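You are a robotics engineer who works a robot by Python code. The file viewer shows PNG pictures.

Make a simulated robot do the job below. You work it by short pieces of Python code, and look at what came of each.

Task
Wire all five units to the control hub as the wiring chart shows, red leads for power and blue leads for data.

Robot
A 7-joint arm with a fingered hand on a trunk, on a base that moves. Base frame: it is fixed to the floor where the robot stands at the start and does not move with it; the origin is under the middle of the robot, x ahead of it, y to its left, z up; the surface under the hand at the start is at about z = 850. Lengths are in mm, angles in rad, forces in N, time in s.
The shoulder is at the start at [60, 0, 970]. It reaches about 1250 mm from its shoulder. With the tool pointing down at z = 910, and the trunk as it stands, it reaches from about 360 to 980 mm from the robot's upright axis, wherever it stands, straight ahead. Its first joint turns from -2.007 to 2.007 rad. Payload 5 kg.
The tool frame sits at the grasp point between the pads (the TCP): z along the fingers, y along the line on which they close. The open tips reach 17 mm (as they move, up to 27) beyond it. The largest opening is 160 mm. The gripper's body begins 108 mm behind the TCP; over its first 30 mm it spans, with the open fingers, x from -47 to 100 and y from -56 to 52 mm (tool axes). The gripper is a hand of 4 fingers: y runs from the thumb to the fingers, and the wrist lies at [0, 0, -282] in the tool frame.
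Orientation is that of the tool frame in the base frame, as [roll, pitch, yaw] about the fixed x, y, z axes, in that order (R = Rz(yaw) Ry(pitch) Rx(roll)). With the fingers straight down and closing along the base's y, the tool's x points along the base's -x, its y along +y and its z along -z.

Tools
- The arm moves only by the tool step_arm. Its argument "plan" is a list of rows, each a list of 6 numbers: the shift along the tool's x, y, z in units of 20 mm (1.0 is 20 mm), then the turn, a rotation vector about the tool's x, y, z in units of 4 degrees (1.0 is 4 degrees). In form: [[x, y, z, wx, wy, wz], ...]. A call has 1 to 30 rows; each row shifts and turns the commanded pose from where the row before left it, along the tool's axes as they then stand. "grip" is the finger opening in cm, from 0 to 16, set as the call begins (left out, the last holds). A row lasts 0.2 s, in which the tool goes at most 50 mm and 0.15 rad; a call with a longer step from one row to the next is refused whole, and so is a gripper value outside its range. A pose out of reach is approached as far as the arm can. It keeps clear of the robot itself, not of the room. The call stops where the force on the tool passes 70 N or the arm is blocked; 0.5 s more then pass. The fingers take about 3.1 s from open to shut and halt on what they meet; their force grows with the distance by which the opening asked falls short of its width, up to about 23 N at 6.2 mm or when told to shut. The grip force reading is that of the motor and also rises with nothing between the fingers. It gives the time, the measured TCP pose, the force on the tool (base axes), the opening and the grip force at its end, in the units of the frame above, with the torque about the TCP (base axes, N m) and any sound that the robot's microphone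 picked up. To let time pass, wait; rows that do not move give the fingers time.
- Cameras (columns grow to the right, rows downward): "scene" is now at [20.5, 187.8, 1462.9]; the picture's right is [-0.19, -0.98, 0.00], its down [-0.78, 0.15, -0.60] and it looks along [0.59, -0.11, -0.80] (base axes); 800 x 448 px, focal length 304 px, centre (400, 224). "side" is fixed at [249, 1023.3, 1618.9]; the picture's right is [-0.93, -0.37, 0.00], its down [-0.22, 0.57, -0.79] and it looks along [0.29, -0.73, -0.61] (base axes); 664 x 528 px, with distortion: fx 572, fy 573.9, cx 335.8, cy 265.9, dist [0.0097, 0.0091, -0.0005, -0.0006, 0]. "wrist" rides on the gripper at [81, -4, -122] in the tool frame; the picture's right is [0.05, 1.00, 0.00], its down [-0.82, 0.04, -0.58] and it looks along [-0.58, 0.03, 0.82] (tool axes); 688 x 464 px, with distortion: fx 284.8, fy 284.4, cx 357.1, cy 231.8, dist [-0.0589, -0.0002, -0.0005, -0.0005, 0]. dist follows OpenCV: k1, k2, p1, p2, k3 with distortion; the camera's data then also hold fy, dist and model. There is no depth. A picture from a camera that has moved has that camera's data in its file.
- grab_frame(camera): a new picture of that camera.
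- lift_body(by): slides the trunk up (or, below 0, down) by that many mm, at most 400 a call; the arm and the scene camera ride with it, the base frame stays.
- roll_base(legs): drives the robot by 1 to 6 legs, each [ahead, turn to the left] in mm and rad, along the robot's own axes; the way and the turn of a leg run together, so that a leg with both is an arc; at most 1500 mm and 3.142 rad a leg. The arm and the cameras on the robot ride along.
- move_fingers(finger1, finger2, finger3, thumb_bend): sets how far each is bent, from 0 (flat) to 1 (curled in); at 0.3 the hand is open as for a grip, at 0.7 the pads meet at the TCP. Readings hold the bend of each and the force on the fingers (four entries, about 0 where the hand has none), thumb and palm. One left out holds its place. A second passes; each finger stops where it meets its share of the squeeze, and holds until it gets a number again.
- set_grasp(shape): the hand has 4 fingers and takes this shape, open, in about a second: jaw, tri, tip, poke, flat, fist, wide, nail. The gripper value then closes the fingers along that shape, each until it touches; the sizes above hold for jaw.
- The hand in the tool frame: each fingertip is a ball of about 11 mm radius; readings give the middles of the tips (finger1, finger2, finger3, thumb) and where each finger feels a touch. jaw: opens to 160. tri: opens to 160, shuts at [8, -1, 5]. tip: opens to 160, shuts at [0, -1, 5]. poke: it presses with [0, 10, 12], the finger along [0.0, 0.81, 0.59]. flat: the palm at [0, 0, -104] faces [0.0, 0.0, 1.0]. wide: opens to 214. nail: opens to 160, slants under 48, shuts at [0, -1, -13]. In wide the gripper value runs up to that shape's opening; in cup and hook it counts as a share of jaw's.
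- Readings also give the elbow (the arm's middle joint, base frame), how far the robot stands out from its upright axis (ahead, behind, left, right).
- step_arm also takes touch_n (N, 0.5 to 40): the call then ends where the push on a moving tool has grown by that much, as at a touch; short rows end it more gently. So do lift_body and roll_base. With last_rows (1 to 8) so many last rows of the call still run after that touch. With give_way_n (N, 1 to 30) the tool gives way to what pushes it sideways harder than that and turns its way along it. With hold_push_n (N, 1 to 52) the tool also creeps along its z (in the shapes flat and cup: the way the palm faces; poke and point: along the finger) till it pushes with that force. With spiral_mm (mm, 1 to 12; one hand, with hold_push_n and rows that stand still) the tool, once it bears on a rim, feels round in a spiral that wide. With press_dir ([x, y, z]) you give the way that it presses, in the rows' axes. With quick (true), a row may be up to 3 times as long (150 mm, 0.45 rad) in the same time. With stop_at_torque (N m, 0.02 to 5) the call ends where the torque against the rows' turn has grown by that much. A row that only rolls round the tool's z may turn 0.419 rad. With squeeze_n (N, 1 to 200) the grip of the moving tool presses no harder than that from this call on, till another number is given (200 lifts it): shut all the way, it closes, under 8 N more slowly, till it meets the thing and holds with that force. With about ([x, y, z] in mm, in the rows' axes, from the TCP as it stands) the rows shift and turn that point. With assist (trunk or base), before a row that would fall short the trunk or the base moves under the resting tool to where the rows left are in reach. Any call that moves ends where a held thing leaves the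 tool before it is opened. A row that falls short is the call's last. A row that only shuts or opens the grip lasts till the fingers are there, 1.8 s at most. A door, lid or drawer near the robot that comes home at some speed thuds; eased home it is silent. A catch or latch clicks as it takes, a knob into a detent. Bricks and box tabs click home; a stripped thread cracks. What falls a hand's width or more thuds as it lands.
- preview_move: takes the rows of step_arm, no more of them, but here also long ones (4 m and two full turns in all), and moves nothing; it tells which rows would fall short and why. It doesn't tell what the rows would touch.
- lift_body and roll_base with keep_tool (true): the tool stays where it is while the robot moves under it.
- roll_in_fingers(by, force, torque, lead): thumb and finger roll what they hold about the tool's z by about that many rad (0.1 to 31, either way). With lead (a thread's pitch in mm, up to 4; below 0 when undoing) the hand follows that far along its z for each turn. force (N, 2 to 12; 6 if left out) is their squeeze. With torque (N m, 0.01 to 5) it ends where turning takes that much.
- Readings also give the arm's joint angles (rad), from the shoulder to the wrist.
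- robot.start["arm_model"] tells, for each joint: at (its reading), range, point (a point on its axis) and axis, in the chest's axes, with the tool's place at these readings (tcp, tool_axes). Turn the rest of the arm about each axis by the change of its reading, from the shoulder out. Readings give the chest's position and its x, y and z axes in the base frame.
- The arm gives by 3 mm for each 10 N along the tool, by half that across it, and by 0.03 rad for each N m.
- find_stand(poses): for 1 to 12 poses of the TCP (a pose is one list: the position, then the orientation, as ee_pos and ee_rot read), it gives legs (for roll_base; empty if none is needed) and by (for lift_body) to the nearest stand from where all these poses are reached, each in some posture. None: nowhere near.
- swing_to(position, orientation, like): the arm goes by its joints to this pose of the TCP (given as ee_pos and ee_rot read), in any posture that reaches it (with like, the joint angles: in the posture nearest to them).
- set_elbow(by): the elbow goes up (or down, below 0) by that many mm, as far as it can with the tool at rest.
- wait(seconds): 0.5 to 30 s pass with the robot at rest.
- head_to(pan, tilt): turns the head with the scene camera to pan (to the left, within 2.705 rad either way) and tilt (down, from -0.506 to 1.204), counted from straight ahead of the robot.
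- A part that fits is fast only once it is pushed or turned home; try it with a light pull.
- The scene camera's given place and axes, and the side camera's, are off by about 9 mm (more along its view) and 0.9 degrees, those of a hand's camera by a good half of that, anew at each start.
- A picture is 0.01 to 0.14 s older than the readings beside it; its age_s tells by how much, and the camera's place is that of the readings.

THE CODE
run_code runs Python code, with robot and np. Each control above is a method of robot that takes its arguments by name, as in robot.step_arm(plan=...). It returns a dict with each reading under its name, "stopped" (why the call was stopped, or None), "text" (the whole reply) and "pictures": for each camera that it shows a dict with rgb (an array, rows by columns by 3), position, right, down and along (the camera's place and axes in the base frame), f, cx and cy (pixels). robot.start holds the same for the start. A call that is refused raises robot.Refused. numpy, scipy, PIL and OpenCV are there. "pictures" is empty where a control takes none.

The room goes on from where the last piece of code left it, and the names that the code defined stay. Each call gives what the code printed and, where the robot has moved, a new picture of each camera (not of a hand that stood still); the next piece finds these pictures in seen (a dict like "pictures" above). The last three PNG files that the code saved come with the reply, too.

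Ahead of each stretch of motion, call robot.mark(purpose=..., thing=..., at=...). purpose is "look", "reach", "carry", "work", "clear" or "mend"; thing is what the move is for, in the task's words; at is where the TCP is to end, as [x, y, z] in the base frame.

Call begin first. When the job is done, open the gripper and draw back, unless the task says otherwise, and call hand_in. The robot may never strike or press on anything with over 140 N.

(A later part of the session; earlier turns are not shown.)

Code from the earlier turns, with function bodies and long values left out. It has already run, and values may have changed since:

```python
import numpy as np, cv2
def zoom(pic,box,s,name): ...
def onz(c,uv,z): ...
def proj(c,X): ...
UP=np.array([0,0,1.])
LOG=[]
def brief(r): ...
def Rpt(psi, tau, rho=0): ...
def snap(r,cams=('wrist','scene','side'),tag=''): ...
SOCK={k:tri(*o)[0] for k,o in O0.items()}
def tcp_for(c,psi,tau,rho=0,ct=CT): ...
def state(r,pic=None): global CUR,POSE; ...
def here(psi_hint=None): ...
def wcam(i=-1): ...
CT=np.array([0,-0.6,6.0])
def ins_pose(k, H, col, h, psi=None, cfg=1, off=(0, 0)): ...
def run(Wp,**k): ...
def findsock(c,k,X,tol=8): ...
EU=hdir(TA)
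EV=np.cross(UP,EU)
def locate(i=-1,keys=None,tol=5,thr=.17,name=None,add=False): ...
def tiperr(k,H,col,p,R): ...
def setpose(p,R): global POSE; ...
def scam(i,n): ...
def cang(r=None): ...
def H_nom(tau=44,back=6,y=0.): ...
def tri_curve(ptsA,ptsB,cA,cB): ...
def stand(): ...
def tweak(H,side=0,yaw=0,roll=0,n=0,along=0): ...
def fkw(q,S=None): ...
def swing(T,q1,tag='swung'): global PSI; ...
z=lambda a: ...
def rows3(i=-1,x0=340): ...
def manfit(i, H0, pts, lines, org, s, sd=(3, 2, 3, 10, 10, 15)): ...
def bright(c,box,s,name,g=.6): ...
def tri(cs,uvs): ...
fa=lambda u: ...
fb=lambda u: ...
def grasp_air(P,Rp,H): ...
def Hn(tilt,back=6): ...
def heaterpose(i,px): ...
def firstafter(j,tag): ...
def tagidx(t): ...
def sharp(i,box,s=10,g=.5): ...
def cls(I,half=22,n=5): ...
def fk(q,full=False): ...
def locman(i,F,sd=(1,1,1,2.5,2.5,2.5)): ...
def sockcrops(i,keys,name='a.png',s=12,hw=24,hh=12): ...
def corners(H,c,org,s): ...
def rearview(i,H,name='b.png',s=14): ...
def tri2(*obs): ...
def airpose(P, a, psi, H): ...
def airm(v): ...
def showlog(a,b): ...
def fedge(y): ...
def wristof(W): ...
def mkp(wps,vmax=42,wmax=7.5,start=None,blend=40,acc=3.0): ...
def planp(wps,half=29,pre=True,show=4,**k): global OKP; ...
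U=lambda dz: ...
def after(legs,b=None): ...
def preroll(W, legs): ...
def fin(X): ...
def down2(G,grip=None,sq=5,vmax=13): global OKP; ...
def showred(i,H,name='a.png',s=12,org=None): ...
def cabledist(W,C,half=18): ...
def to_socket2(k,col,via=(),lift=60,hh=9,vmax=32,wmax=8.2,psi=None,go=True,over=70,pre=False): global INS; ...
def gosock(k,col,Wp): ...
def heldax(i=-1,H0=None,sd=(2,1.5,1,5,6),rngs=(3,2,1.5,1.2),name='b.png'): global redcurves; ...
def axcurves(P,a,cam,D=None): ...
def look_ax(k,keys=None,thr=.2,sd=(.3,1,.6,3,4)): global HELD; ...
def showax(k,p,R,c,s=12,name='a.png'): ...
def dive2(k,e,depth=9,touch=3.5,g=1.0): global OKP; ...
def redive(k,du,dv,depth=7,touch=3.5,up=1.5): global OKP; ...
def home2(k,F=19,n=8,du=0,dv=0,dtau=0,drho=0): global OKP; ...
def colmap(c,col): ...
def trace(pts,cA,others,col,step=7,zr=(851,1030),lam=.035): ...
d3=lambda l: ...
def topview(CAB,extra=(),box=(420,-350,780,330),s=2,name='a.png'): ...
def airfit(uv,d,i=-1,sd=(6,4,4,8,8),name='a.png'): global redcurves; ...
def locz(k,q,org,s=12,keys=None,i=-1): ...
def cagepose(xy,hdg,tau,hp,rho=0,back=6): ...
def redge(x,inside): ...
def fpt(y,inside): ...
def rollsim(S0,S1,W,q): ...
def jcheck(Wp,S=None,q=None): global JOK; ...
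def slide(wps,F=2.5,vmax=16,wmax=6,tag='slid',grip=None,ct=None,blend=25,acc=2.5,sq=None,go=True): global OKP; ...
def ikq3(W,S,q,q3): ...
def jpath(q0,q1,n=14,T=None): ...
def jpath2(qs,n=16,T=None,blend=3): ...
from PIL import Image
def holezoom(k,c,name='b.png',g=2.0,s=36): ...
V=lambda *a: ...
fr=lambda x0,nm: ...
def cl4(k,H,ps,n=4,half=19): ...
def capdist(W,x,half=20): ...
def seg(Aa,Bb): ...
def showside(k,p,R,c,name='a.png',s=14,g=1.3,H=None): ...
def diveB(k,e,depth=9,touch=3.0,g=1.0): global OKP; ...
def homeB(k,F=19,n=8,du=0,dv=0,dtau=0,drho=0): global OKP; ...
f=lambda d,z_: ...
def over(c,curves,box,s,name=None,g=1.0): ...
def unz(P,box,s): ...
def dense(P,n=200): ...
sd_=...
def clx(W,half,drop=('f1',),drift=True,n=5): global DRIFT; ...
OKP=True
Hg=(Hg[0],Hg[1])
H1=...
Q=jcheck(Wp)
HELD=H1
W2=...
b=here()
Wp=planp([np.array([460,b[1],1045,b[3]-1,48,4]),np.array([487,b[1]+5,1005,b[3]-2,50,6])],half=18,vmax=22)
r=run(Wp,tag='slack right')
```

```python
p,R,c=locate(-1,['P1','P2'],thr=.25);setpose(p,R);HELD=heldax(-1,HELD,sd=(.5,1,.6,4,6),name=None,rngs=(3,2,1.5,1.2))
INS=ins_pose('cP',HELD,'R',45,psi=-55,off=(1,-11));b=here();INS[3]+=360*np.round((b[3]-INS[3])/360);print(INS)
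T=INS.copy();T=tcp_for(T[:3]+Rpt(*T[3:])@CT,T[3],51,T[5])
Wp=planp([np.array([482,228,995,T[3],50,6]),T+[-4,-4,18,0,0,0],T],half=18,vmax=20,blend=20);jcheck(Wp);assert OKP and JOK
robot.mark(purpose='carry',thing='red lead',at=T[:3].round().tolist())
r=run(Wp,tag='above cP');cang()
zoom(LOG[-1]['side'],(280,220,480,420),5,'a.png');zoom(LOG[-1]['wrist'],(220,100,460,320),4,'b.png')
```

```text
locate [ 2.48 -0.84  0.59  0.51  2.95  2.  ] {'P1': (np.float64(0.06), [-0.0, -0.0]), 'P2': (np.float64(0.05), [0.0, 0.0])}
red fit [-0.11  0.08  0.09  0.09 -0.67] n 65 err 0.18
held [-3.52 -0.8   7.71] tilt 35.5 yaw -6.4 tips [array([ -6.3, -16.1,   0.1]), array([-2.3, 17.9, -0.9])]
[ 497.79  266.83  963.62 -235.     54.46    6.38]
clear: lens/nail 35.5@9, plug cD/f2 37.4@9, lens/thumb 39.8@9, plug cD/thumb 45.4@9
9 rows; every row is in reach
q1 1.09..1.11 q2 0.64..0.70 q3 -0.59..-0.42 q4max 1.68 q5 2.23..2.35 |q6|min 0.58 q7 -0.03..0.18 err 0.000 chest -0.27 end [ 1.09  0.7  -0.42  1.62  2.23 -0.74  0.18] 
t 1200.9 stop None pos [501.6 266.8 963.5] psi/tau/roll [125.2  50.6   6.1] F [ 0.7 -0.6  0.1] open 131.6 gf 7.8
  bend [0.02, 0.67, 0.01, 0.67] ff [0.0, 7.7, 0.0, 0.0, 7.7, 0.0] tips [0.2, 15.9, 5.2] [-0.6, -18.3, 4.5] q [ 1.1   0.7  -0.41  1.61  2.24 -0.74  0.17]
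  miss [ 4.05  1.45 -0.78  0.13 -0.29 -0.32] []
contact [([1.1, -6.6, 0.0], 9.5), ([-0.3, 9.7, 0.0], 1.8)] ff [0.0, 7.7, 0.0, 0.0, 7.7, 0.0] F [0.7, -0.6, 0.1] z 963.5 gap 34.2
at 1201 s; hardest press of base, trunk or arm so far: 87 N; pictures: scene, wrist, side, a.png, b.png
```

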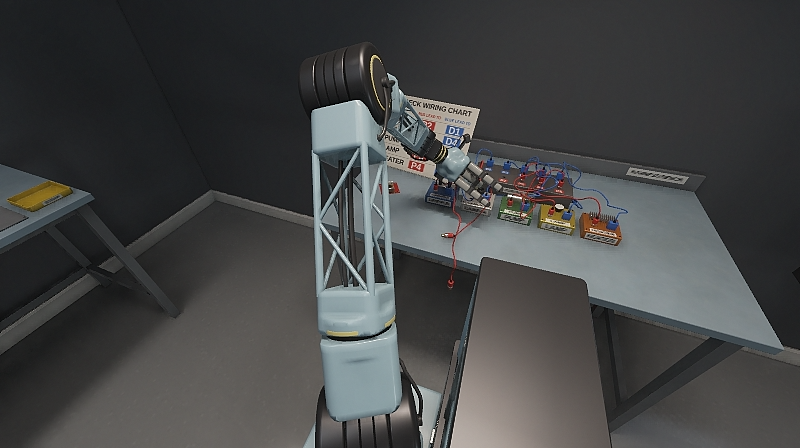

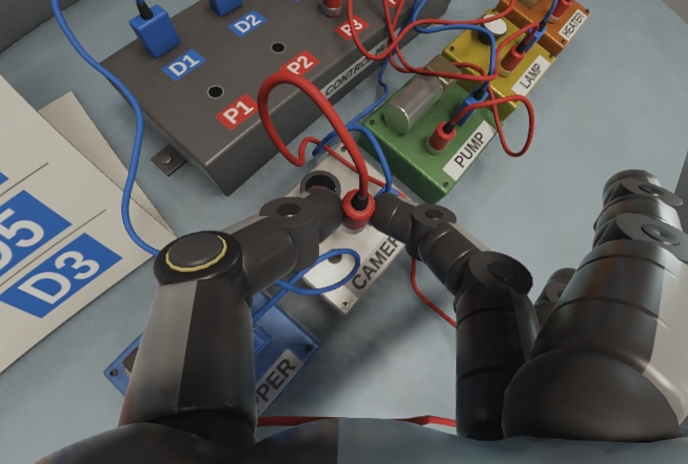

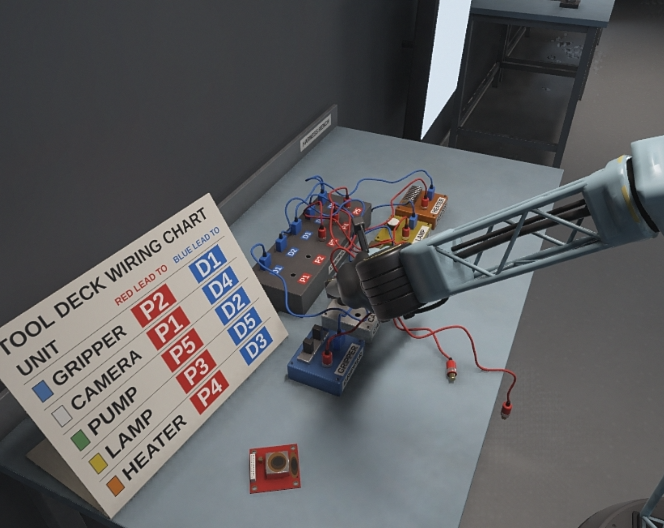

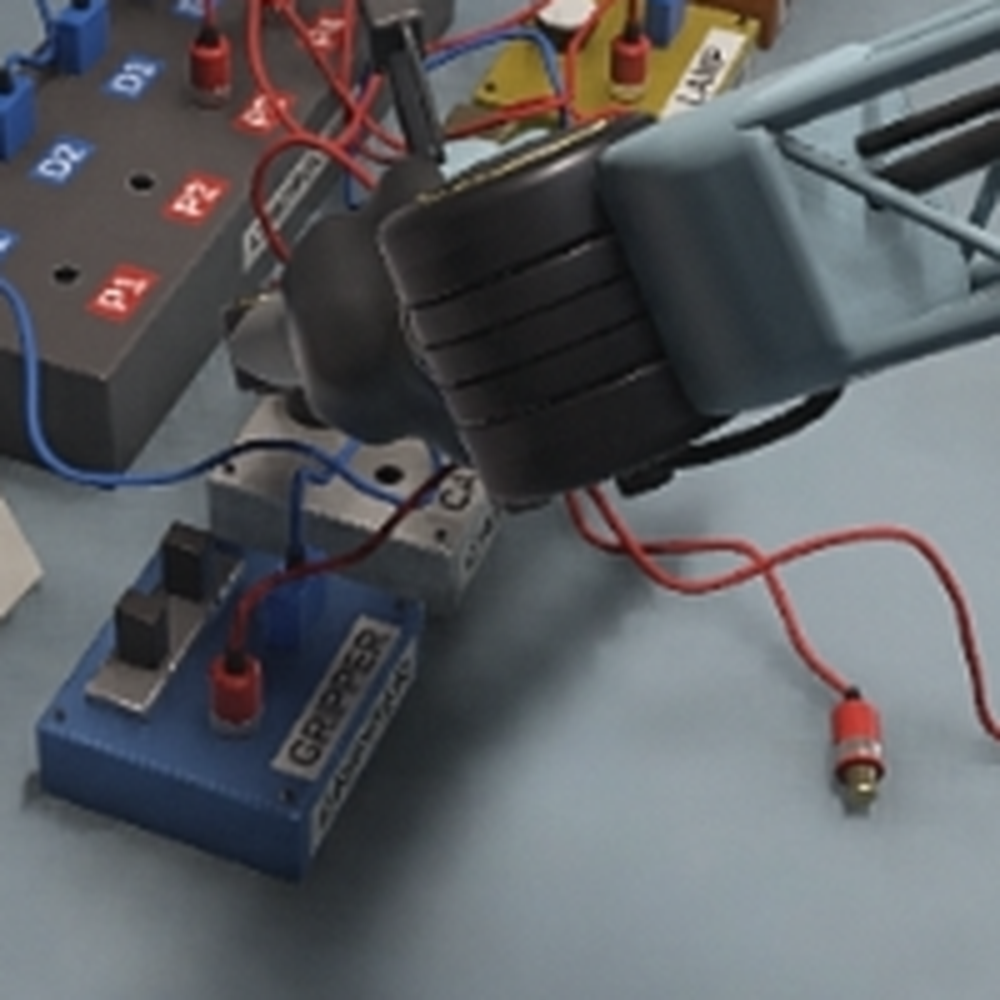

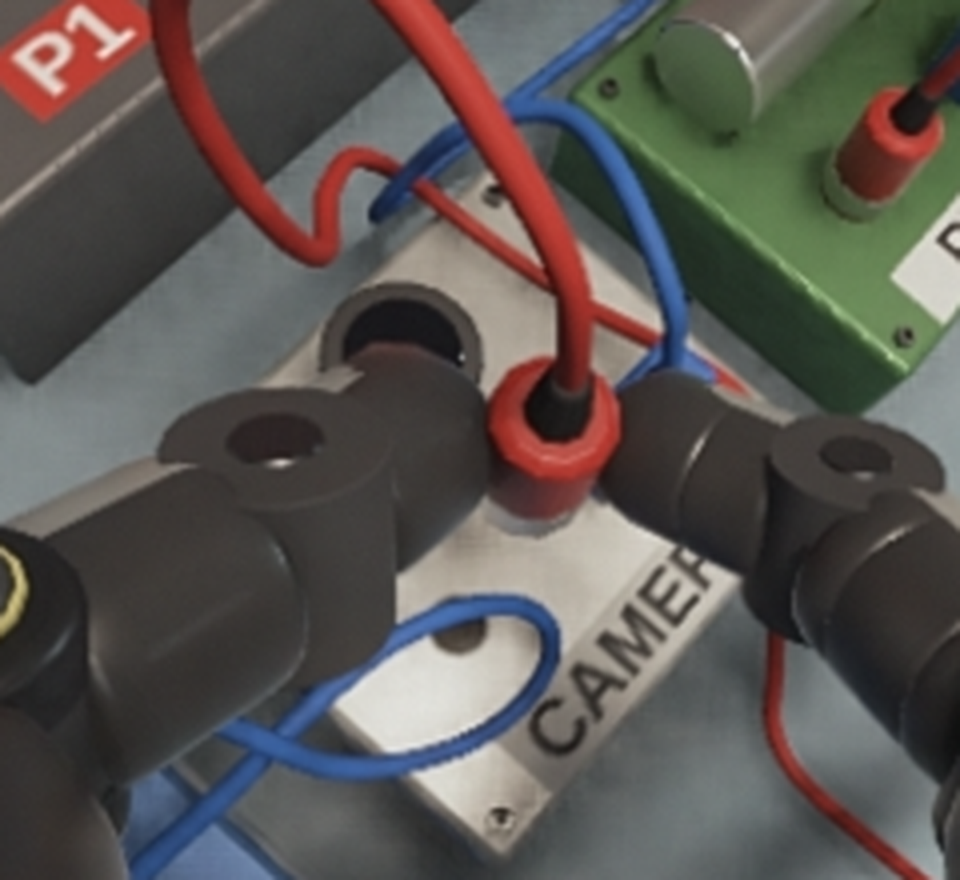

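```python
S1=stand().copy();S1[1]+=140
Q=jcheck(np.array([here(),here(),here()-U(28),here()-U(56)]),S=S1)
r=state(robot.roll_base(legs=[[140,0.0]],keep_tool=True));brief(r);print(r['robot x, y, heading']);snap(r,tag='above cP');cang()
p,R,c=locate(-1,['P1','P2'],thr=.25);o=holezoom('cP',c,g=1.0)
```

```text
q1 1.23..1.26 q2 0.70..0.78 q3 -0.50..-0.46 q4max 1.66 q5 2.14..2.18 |q6|min 0.50 q7 0.10..0.21 err 0.000 chest -0.20 end [ 1.23  0.78 -0.5   1.66  2.14 -0.5   0.21] 
t 1204.3 stop None pos [501.2 263.8 963.8] psi/tau/roll [125.   51.    6.3] F [0.2 0.  0. ] open 131.6 gf 7.4
  bend [0.02, 0.67, 0.01, 0.67] ff [0.0, 7.7, 0.0, 0.1, 7.7, 0.1] tips [0.2, 15.9, 5.2] [-0.6, -18.3, 4.5] q [ 1.26  0.69 -0.45  1.65  2.16 -0.58  0.12]
[-320.2, 408.6, 1.559]
contact [([0.9, -7.2, 0.0], 7.1), ([-0.8, 10.0, -0.7], 6.1)] ff [0.0, 7.7, 0.0, 0.1, 7.7, 0.1] F [0.2, 0.0, 0.0] z 963.8 gap 34.2
locate [ 2.73 -1.81 -0.06  1.03  1.69  3.37] {'P1': (np.float64(0.07), [-0.0, -0.1]), 'P2': (np.float64(0.06), [0.0, 0.0])}
org [318 245] centre [505.35 504.55]
at 1204 s; hardest press of base, trunk or arm so far: 87 N; pictures: scene, wrist, side, b.png
```

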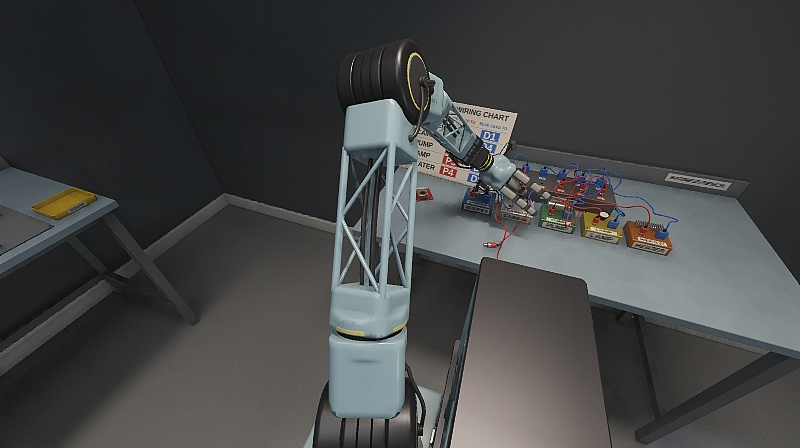

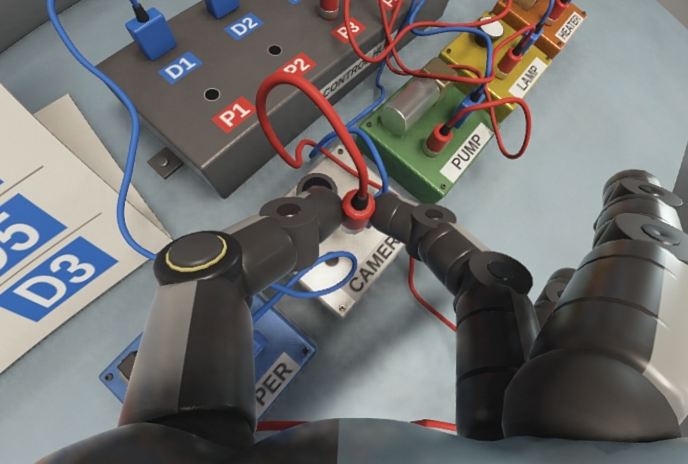

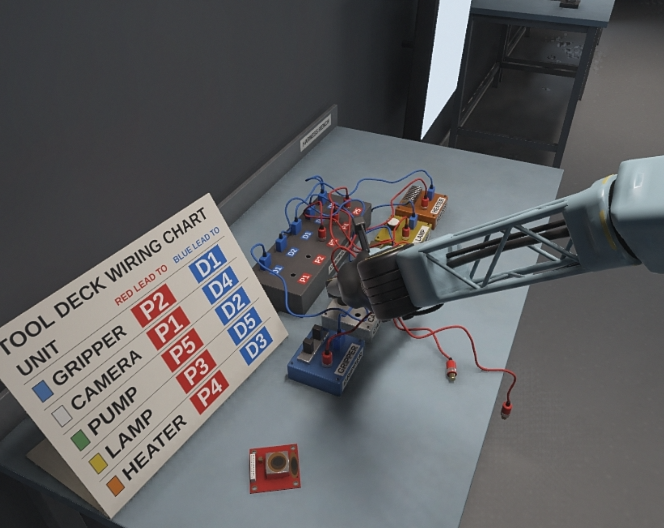

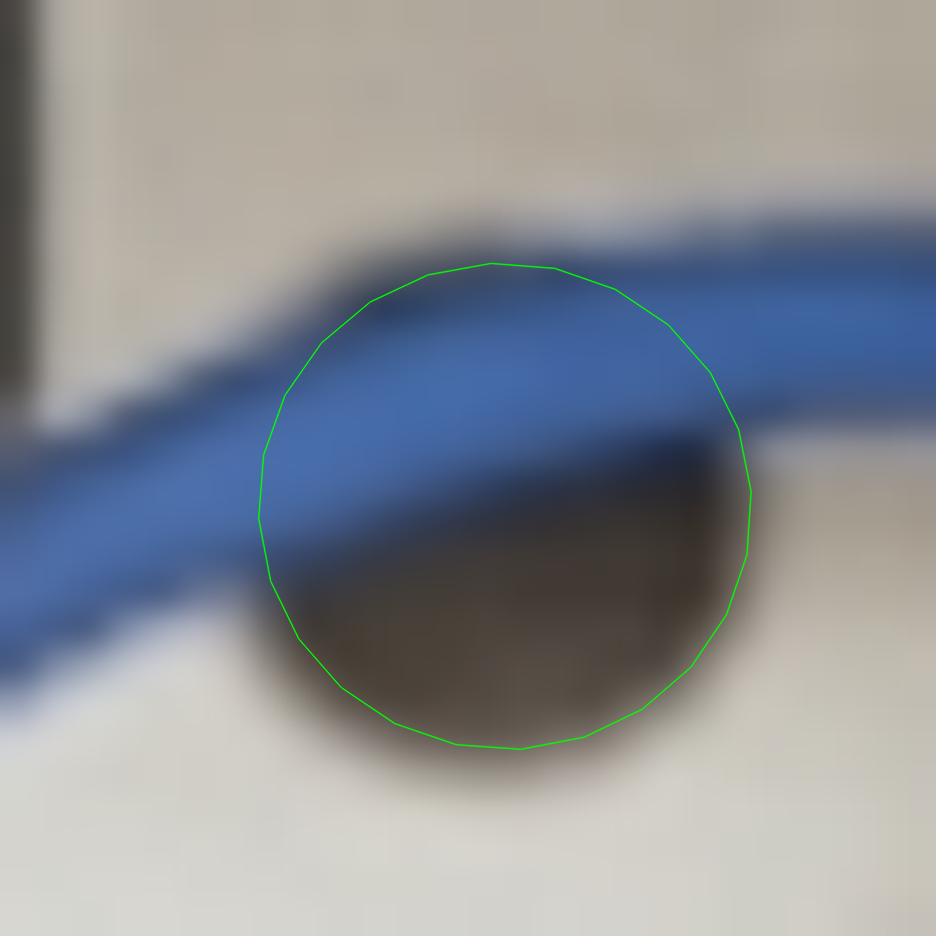

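```python
p,R,c=locz('cP',(503,508),o,s=36,keys=['P1','P2']);HELD=heldax(-1,HELD,sd=(.5,1,.6,4,6),name=None,rngs=(3,2,1.5,1.2));e=tiperr('cP',HELD,'R',p,R)
cw=c;over(cw,[],(260,230,380,325),9,'a.png');print(cw['position']-SOCK['cP'])
SCR=[onz(cw,np.array(q),SOCK['cP'][2]+2) for q in[(342,308),(341,151)]];print(SCR)
```

```text
['P1', 'P2', 'cP']
locman [ 2.41 -1.69  0.02  1.94  3.13  2.76] [ 0.  -0.1  0.1  0.1  0.  -0. ]
red fit [-0.03 -0.   -0.09  0.14  0.36] n 68 err 0.20
held [-3.56 -0.8   7.6 ] tilt 35.2 yaw -6.5 tips [array([ -6.3, -16.1,   0.2]), array([-2.2, 17.9, -0.8])]
tip rel. socket (u,v,h) [  2.03 -13.68  44.62] lean u,v [-2.11  2.98] yaw -52.3
[-11.21  38.15 214.17]
[array([471.32, 298.59, 889.44]), array([550.37, 197.85, 889.44])]
at 1204 s; hardest press of base, trunk or arm so far: 87 N; pictures: a.png
```

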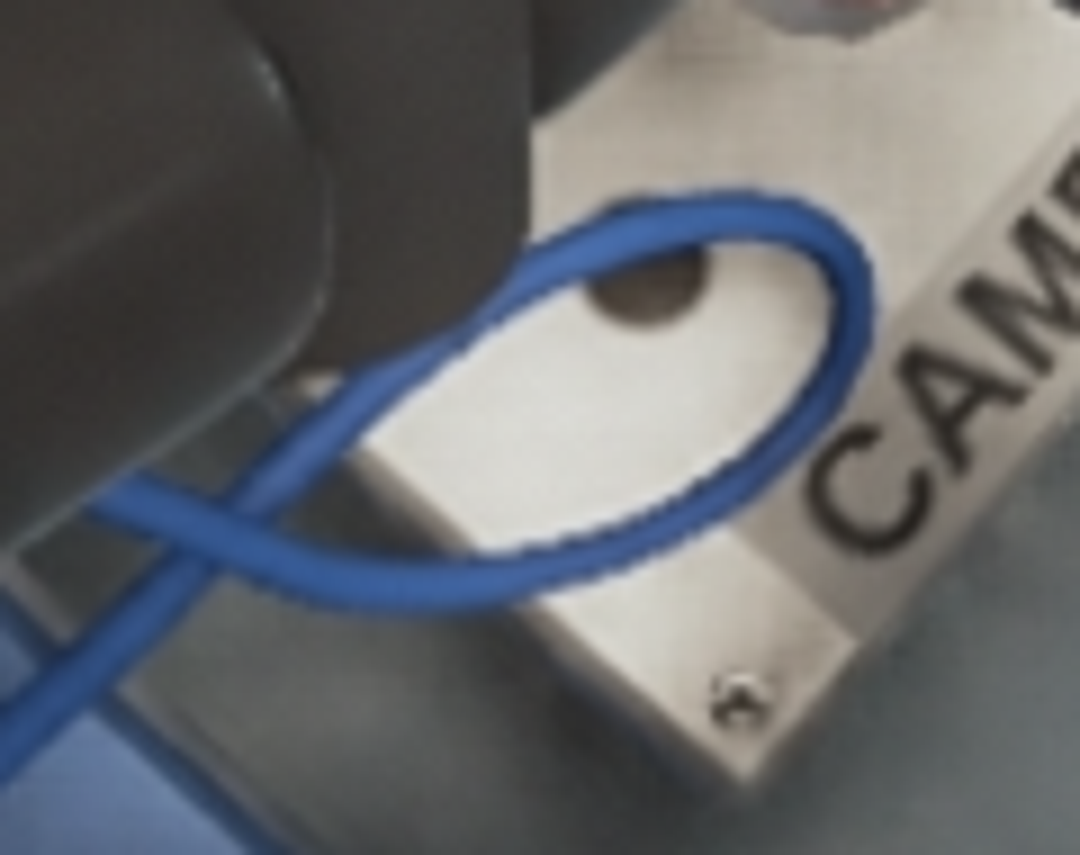

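```python
wf=unz([(100,485),(200,535),(300,575),(400,595),(520,578),(640,535),(740,478),(810,410),(850,330)],(260,230),9)
wb=unz([(850,330),(845,265),(800,222),(720,212),(630,230),(540,272),(440,345),(330,430),(230,520),(130,610),(10,740)],(260,230),9)
cs=scam(378,'side')
F1=tri_curve(wf,sd_[1:12],cw,cs);F2=tri_curve(wb,sd_[9:],cw,cs)
BL=np.array([x for x in F1+F2 if x is not None]);print(np.round([[ (x-SOCK['cP'])@q for q in(EU,EV,UP)] for x in BL]))
```

```text
[270.61 283.39] [516. 315. 930.] 0.2
[281.72 288.94] [510. 314. 926.] 0.2
[292.83 293.39] [503. 312. 920.] 0.2
[303.94 295.61] [497. 309. 912.] 0.0
[317.28 293.72] [492. 302. 903.] 0.2
[330.61 288.94] [486. 293. 894.] 0.2
[341.72 282.61] [484. 289. 926.] 0.0
[349.5  275.06] [482. 280. 913.] 0.0
[353.94 266.17] [483. 268. 886.] 0.0
[353.94 266.17] [483. 268. 886.] 0.0
[353.39 258.94] [487. 267. 902.] 0.0
[348.39 254.17] [492. 268. 907.] 0.0
[339.5  253.06] [497. 273. 913.] 0.2
[329.5  255.06] [501. 279. 917.] 0.2
[319.5  259.72] [504. 285. 919.] 0.1
[308.39 267.83] [506. 294. 920.] 0.1
[296.17 277.28] [508. 303. 917.] 0.1
[285.06 287.28] [510. 312. 917.] 0.1
[273.94 297.28] [510. 321. 923.] 0.0
[260.61 311.72] [510. 331. 933.] 0.0
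[[ 14.  42.  42.]
 [  7.  40.  38.]
 [  1.  38.  33.]
 [ -4.  34.  25.]
 [-10.  27.  16.]
 [-15.  18.   6.]
 [-17.  14.  39.]
 [-18.   5.  26.]
 [-17.  -7.  -1.]
 [-17.  -7.  -1.]
 [-13.  -8.  15.]
 [ -8.  -7.  20.]
 [ -3.  -2.  26.]
 [  1.   4.  29.]
 [  3.  11.  32.]
 [  5.  20.  33.]
 [  7.  29.  29.]
 [  8.  38.  30.]
 [  8.  47.  35.]
 [  7.  57.  45.]]
at 1204 s; hardest press of base, trunk or arm so far: 87 N; pictures: none, as the robot has not moved
```

```python
def inspose2(k,h,psi,off=(0,0),dtau=0,H=None):
    H=H or HELD;T=ins_pose(k,H,'R',h,psi=psi,off=off);b=here();T[3]+=360*np.round((b[3]-T[3])/360)
    tip=H[0]+23.8*H[1][:,0];X=T[:3]+Rpt(*T[3:])@tip
    return tcp_for(X,T[3],T[4]+dtau,T[5],tip)
T=inspose2('cP',6,-55,(6.5,-9.5),-2.5);print(T,clx(T,18,drop=('f1d','f3d')))
b=here();Wp=mkp([T+U(25),T],vmax=9,blend=6,acc=1.5);Wp=np.vstack([Wp,Wp[-1]]);jcheck(Wp);OKP=JOK
robot.mark(purpose='work',thing='red lead into socket CAMERA power',at=(T[:3]-[0,0,17]).round().tolist())
r=run(Wp,tag='hover cP',touch_n=5);cang();INS=T
p,R,c=locate(-1,['P1','P2'],thr=.25);setpose(p,R);e=tiperr('cP',HELD,'R',p,R)
over(c,[SOCK['cP']]+SCR,(280,130,440,320),5,'a.png')
```

```text
[ 504.2   266.86  924.72 -235.     52.33    6.51] [(6.0, 'plug cD', 'f2'), (7.2, 'lens', 'nail'), (7.7, 'lens', 'thumb'), (17.5, 'feat g', 'thumb'), (17.8, 'unit c', 'nail')]
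q1 1.22..1.26 q2 0.69..0.76 q3 -0.50..-0.45 q4max 1.66 q5 2.11..2.16 |q6|min 0.53 q7 0.13..0.23 err 0.000 chest -0.20 end [ 1.22  0.76 -0.5   1.66  2.11 -0.53  0.23] 
t 1206.5 stop None pos [503.4 268.8 924.9] psi/tau/roll [124.8  52.    6.6] F [ 0.2 -0.8 -0.7] open 131.6 gf 7.2
  bend [0.02, 0.67, 0.01, 0.67] ff [0.0, 7.6, 0.1, 0.1, 7.6, 0.0] tips [0.2, 15.9, 5.2] [-0.6, -18.3, 4.5] q [ 1.23  0.76 -0.48  1.66  2.11 -0.54  0.22]
  miss [ 1.09  2.69 -0.97  0.04 -0.29  0.02] []
contact [([1.1, -7.3, -0.4], 9.1), ([-1.2, 10.1, -0.7], 7.8)] ff [0.0, 7.6, 0.1, 0.1, 7.6, 0.0] F [0.2, -0.8, -0.7] z 924.9 gap 34.2
locate [ 2.93 -1.14  0.16  0.91  1.73  1.67] {'P1': (np.float64(0.08), [0.0, -0.0])}
tip rel. socket (u,v,h) [ 5.66 -9.67  5.83] lean u,v [-1.73  2.07] yaw -52.1
at 1207 s; hardest press of base, trunk or arm so far: 87 N; pictures: scene, wrist, side, a.png
```

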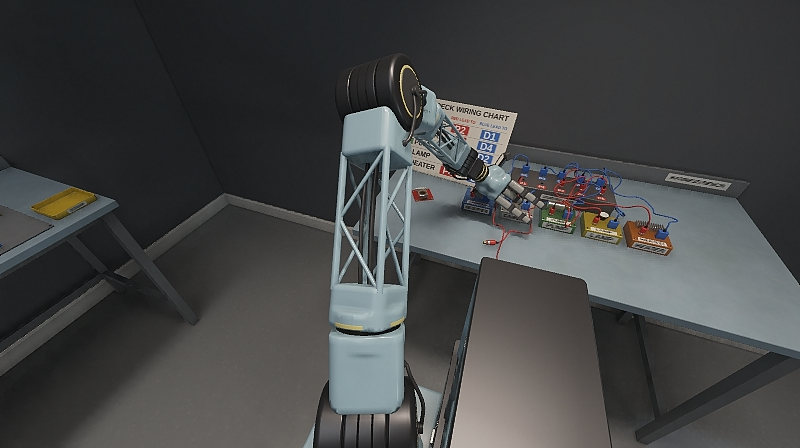

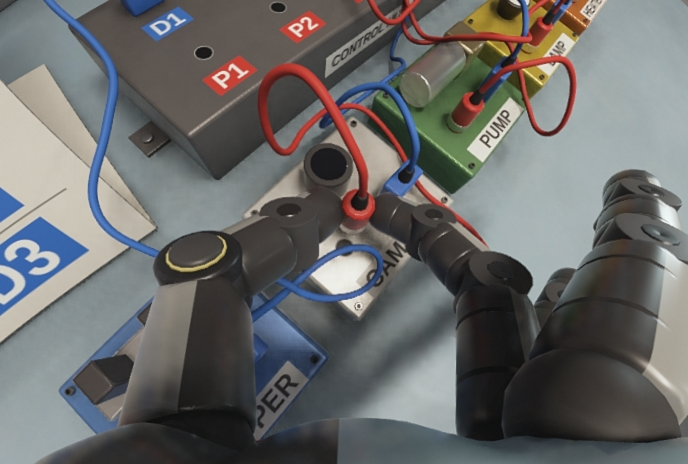

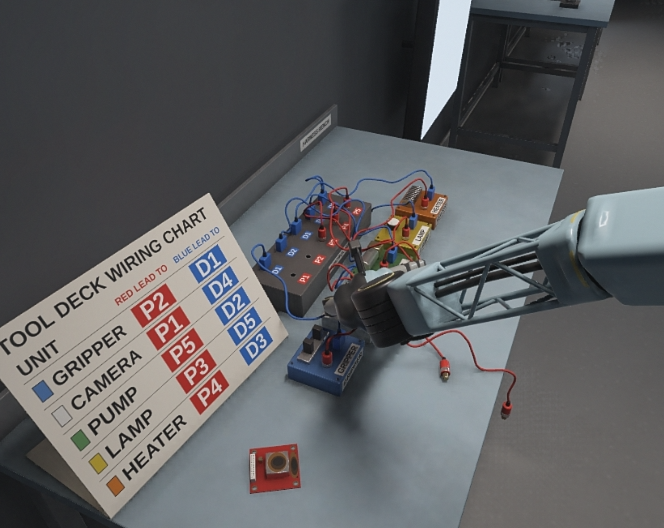

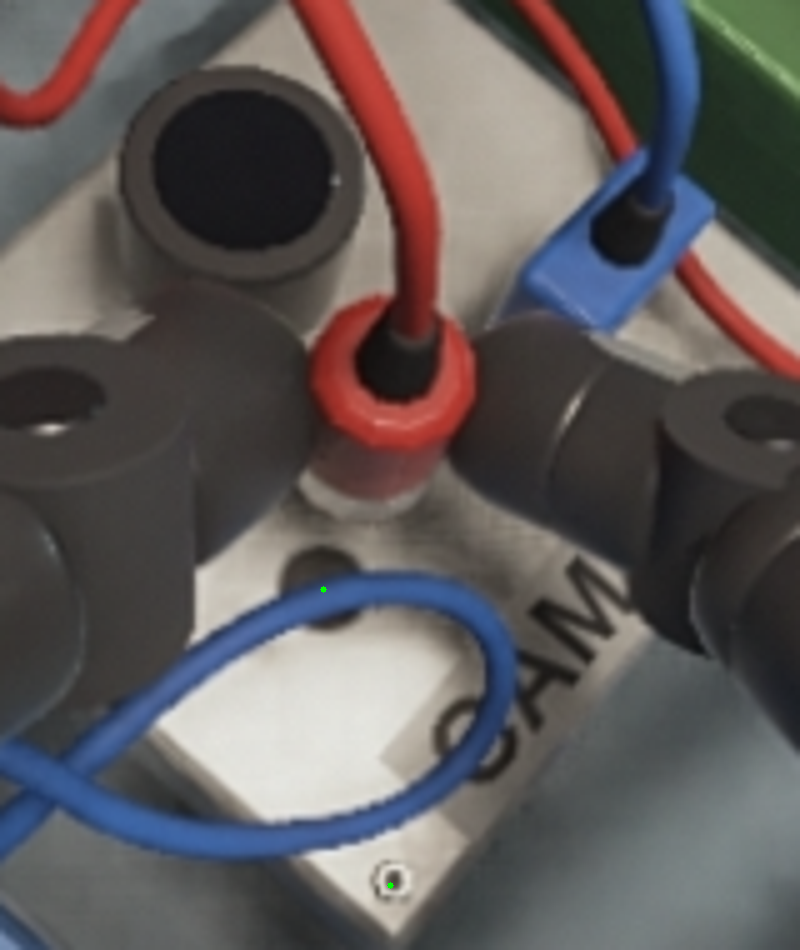

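```python
o=holezoom('cP',c,g=1.3)
def screwzoom(c,X,name='c.png',s=36):
    q=proj(c,X);o=(q-[10,10]).astype(int);Image.fromarray(LOG[-1]['wrist']['rgb']).crop((*o,*(o+20))).resize((20*s,20*s),Image.BICUBIC).save(name);print('screw org',o,'pred',(q-o+.5)*s);return o
o2=screwzoom(c,SCR[0])
```

```text
org [331 234] centre [493.47 499.64]
screw org [347 296] pred [398.3  402.69]
at 1207 s; hardest press of base, trunk or arm so far: 87 N; pictures: b.png, c.png
```

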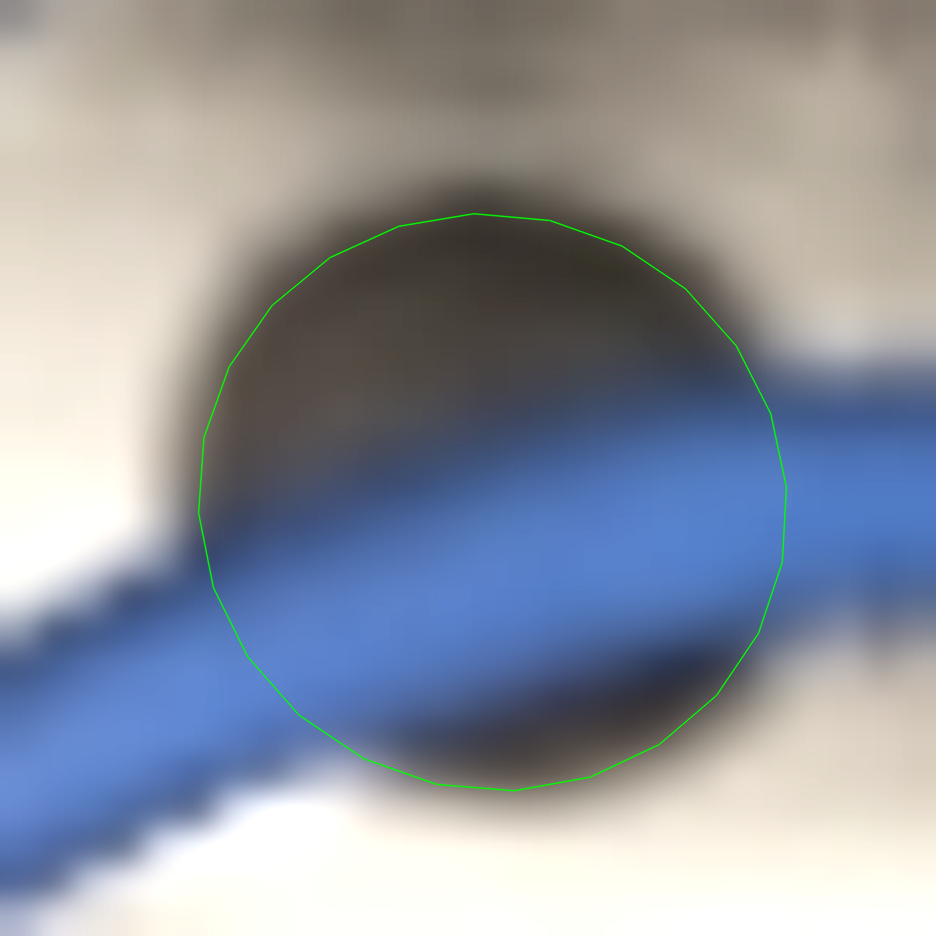

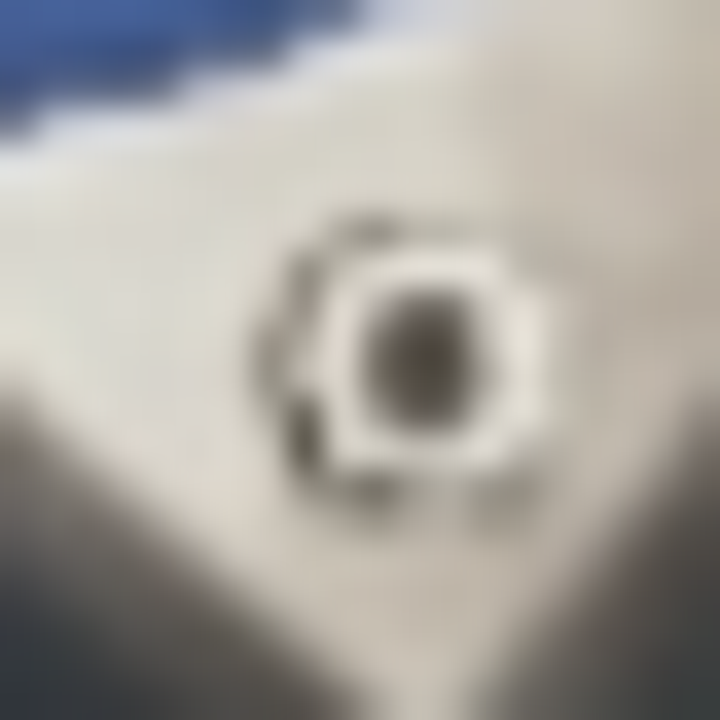

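```python
p,R,c=locz('cP',(487,495),o,s=36,keys=['P1','P2']);HELD=heldax(-1,HELD,sd=(.5,1,.6,4,6),name=None,rngs=(3,2,1.5,1.2));e=tiperr('cP',HELD,'R',p,R)
SC0=onz(c,(np.array([422,362.])+.5)/36-.5+o2,SOCK['cP'][2]+2.5);print(SC0)
b=here();T=inspose2('cP',3.4,-55,(0,0),-2.0);print(T-b)
s=np.array([0,.15,.4,.65,.87,1,1]);Wp=b+np.outer(s,T-b);OKP=True
r=run(Wp,tag='near cP');cang();INS=T
p,R,c=locate(-1,['P1','P2'],thr=.25);o2=screwzoom(c,SC0);over(c,[SOCK['cP']],(280,130,440,320),5,'a.png')
```

```text
['P1', 'cP']
locman [ 2.75 -1.03 -0.02  1.18  3.03  1.45] [ 0.1 -0.1  0.1  0. ]
red fit [-0.1  -0.04 -0.   -0.41 -0.21] n 67 err 0.16
held [-3.47 -0.72  7.55] tilt 35.4 yaw -6.1 tips [array([ -6.1, -16.1,   0.2]), array([-2.2, 17.9, -0.8])]
tip rel. socket (u,v,h) [ 5.44 -9.84  6.08] lean u,v [-1.97  1.6 ] yaw -52.0
[471.35 297.94 889.94]
[-5.28 10.17 -2.7   0.08  0.49 -0.57]
t 1208.0 stop None pos [497.6 279.6 921.3] psi/tau/roll [125.3  52.4   6.1] F [-0.5 -0.8  2. ] open 131.6 gf 7.8
  bend [0.02, 0.67, 0.01, 0.67] ff [0.1, 7.6, 0.1, 0.0, 7.6, 0.0] tips [0.2, 15.9, 5.2] [-0.6, -18.3, 4.5] q [ 1.2   0.75 -0.5   1.69  2.09 -0.52  0.27]
  miss [ 1.13  1.96  0.43  0.29 -0.34  0.09] []
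contact [([0.1, -7.1, -0.2], 1.8), ([-0.3, 10.4, 0.0], 1.7)] ff [0.1, 7.6, 0.1, 0.0, 7.6, 0.0] F [-0.5, -0.8, 2.0] z 921.3 gap 34.2
locate [ 2.47 -0.56  0.33  0.33  1.81  1.43] {'P1': (np.float64(0.07), [0.0, -0.0])}
screw org [350 276] pred [413.96 380.71]
at 1208 s; hardest press of base, trunk or arm so far: 87 N; pictures: scene, wrist, side, c.png, a.png
```

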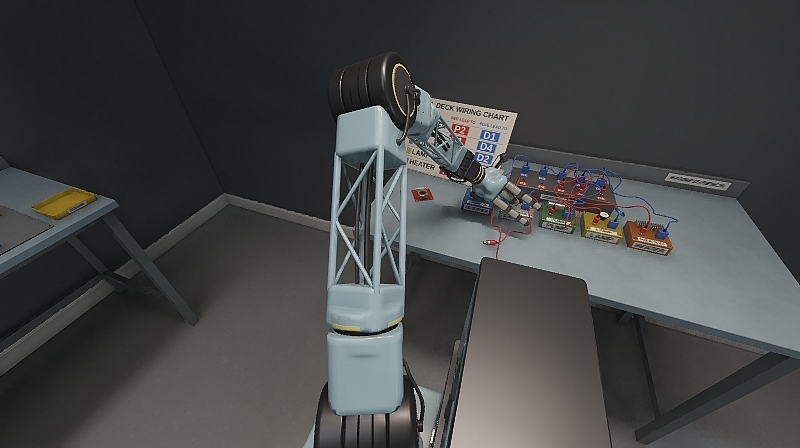

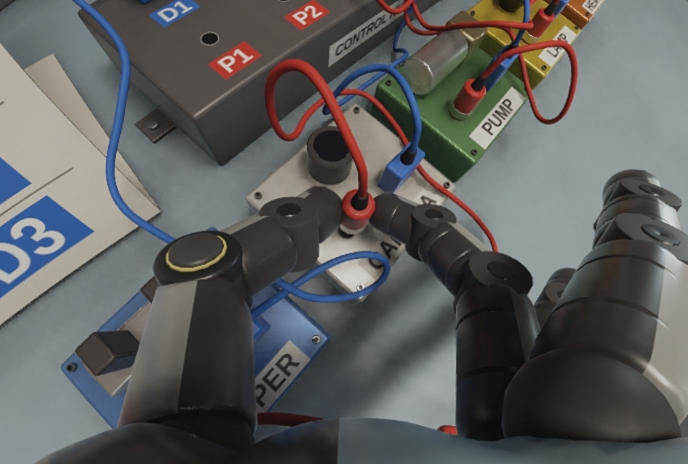

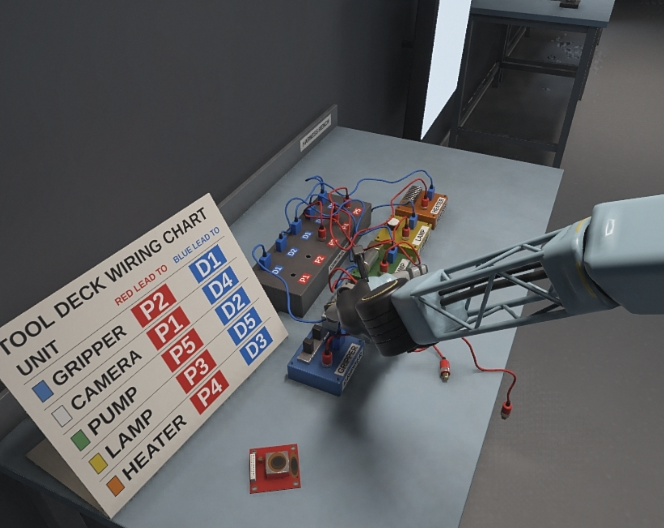

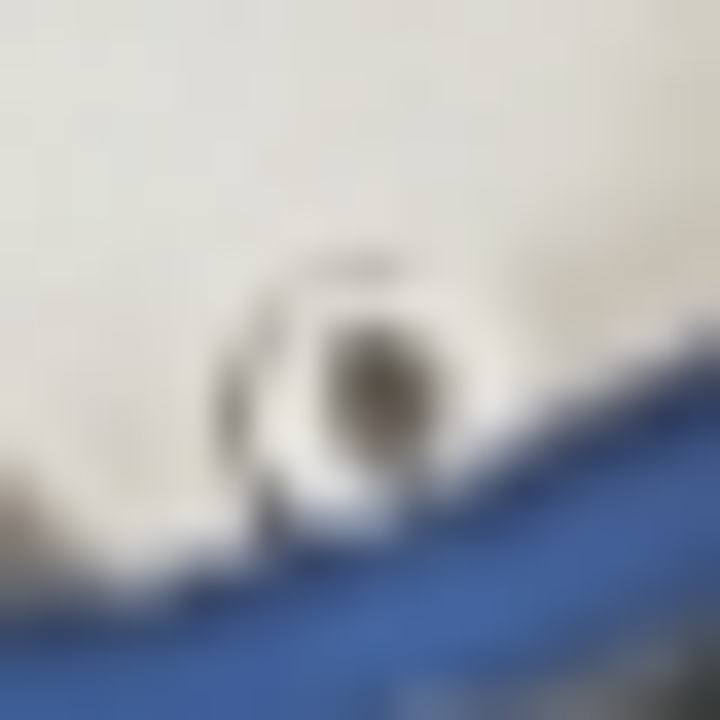

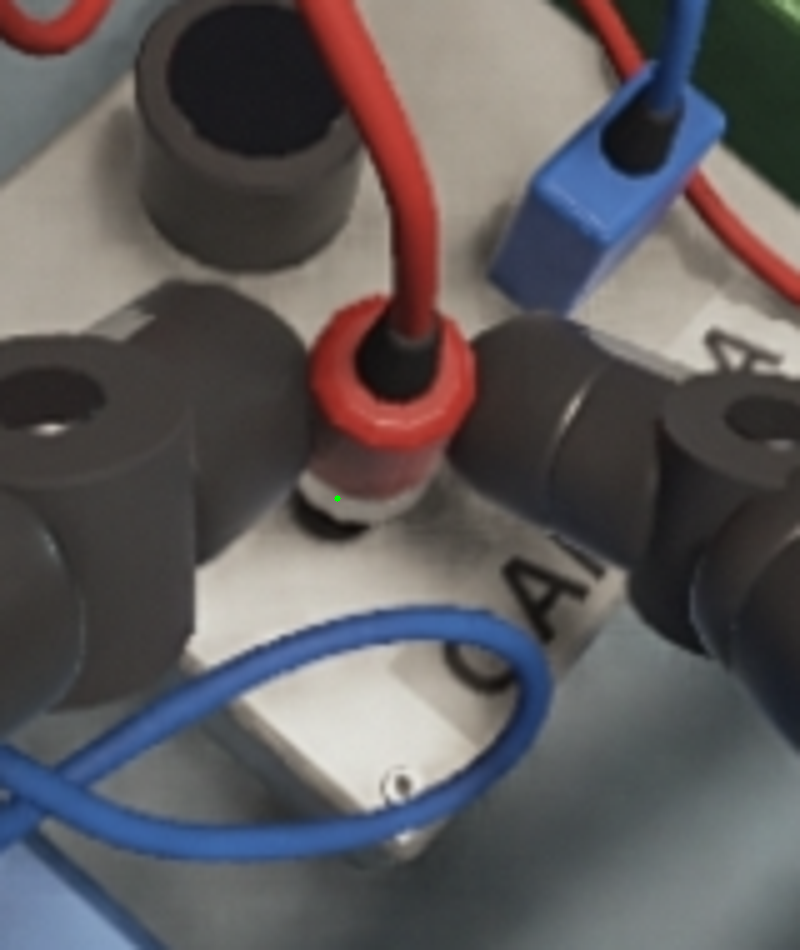

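```python
w=wcam(-1);f=findsock(w,'P1',SOCK['P1'],6)
F={'P1':f[0],tuple(SC0):(np.array([383,398.])+.5)/36-.5+o2}
p,R,c=locman(len(LOG)-1,F);setpose(p,R);HELD=heldax(-1,HELD,sd=(.3,1,.6,3,4),name=None,rngs=(2,1.5,1.2));e=tiperr('cP',HELD,'R',p,R)
o=holezoom('cP',c,g=1.3);showax('cP',p,R,c)
```

```text
locman [ 2.62 -0.76  0.29  0.72  2.84 -1.05] [-0.   0.   0.2 -0.1]
red fit [-0.03  0.05 -0.04  0.22  0.29] n 69 err 0.15
held [-3.48 -0.78  7.49] tilt 35.1 yaw -6.3 tips [array([ -6.1, -16.1,   0.2]), array([-2.1, 17.9, -0.8])]
tip rel. socket (u,v,h) [-0.86 -0.33  4.28] lean u,v [-1.62  1.98] yaw -51.7
org [333 216] centre [506.24 509.86]
origin [331 184]
at 1208 s; hardest press of base, trunk or arm so far: 87 N; pictures: b.png, a.png
```

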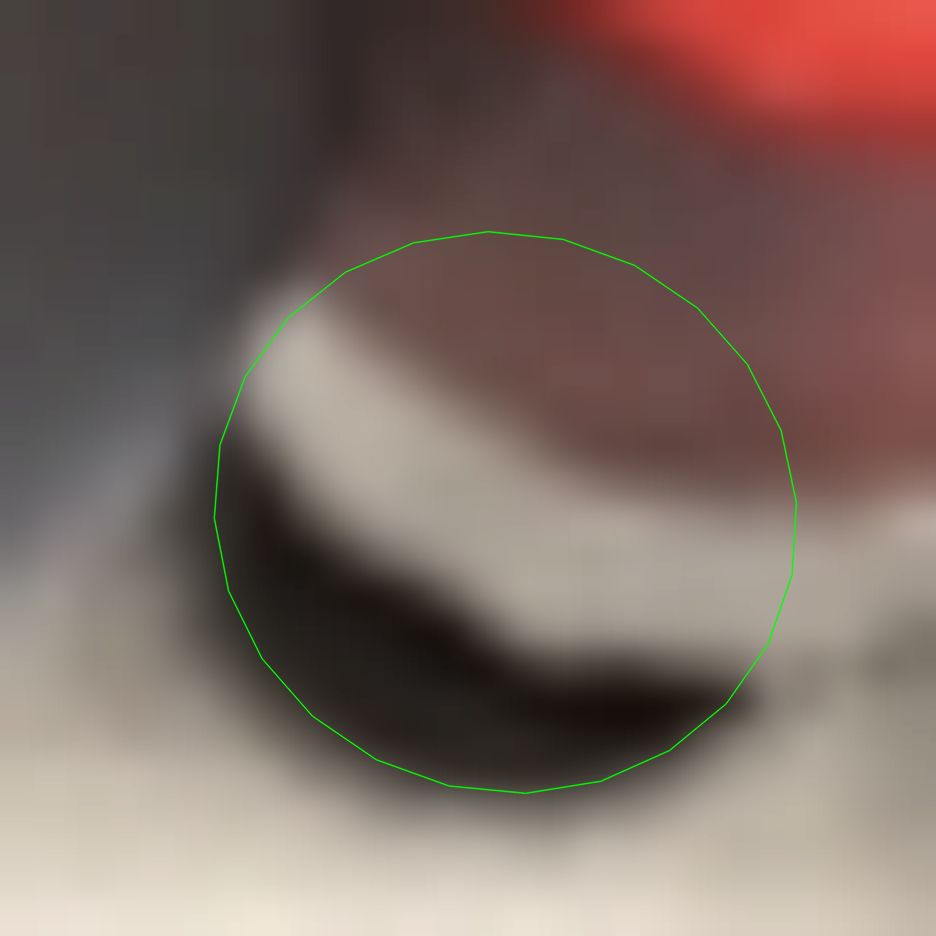

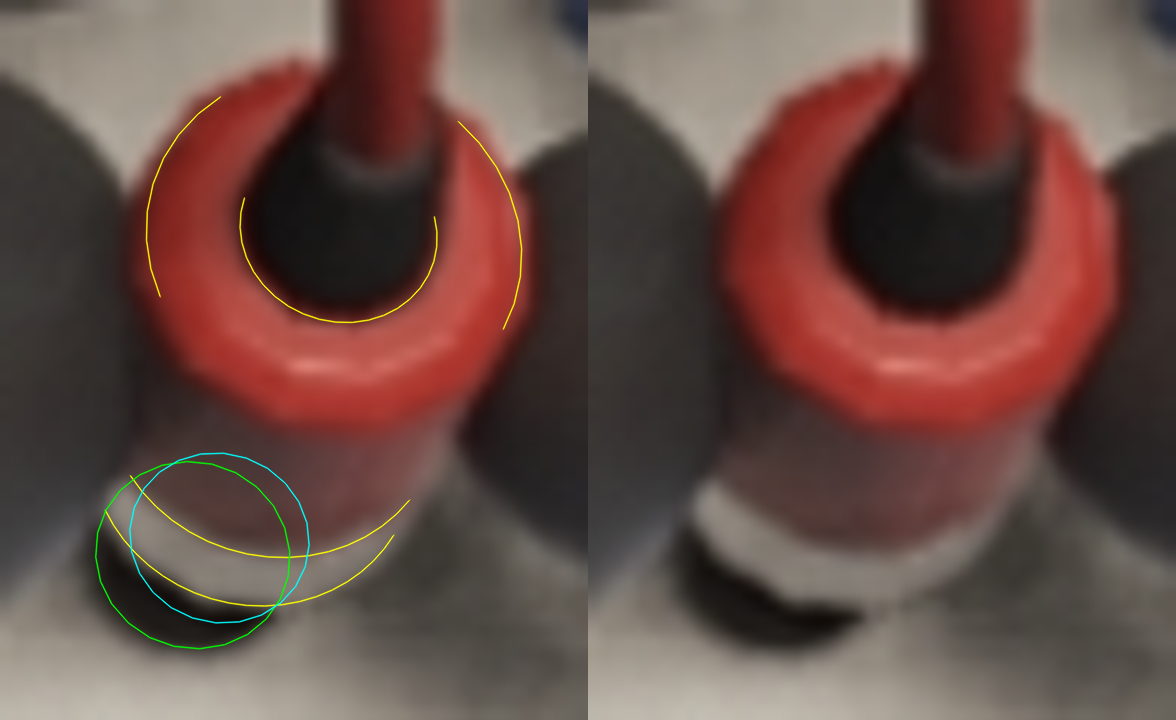

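```python
e=np.array([-1.0,-.45,4.3]);r=diveB('cP',e,depth=7)
p,R,c=locate(-1,['P1','P2'],thr=.25);setpose(p,R);HELD=heldax(-1,HELD,sd=(.3,1,.6,3,4),name=None,rngs=(2,1.5,1.2));e=tiperr('cP',HELD,'R',p,R);showax('cP',p,R,c,s=8)
```

```text
t 1210.3 stop stopped in row 9: the force on the tool changed by as much as was asked; the commanded pose now lies on the row's line, as far along as the tool got pos [498.1 279.1 915.2] psi/tau/roll [125.3  52.1   5.5] F [-0.7 -1.2  3.8] open 131.5 gf 7.9
  bend [0.02, 0.67, 0.01, 0.67] ff [0.0, 7.9, 0.0, 0.0, 7.3, 0.0] tips [0.2, 15.9, 5.2] [0.4, -18.1, 2.6] q [ 1.2   0.76 -0.5   1.69  2.09 -0.52  0.28]
  miss [ 1.42  3.6   2.79  0.11 -0.33 -0.94] []
contact [([0.6, -7.5, 0.0], 4.6), ([-1.4, 10.1, 1.9], 13.2)] ff [0.0, 7.9, 0.0, 0.0, 7.3, 0.0] F [-0.7, -1.2, 3.8] z 915.2 gap 34.0
moved [ 0.5 -0.5 -6.1] -> h -1.8
locate [ 2.84 -1.55 -0.07  1.3   1.52  1.91] {'P1': (np.float64(0.09), [0.0, -0.0])}
red fit [-0.02 -0.12  0.01 -1.19  0.36] n 72 err 0.15
held [-3.48 -0.58  7.48] tilt 34.7 yaw -5.1 tips [array([ -5.8, -16. ,   0.2]), array([-4.4, 18. , -1.8])]
tip rel. socket (u,v,h) [-0.19  0.71 -2.12] lean u,v [-2.23  2.28] yaw -51.7
origin [332 184]
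at 1210 s; hardest press of base, trunk or arm so far: 87 N; pictures: scene, wrist, side, a.png
```

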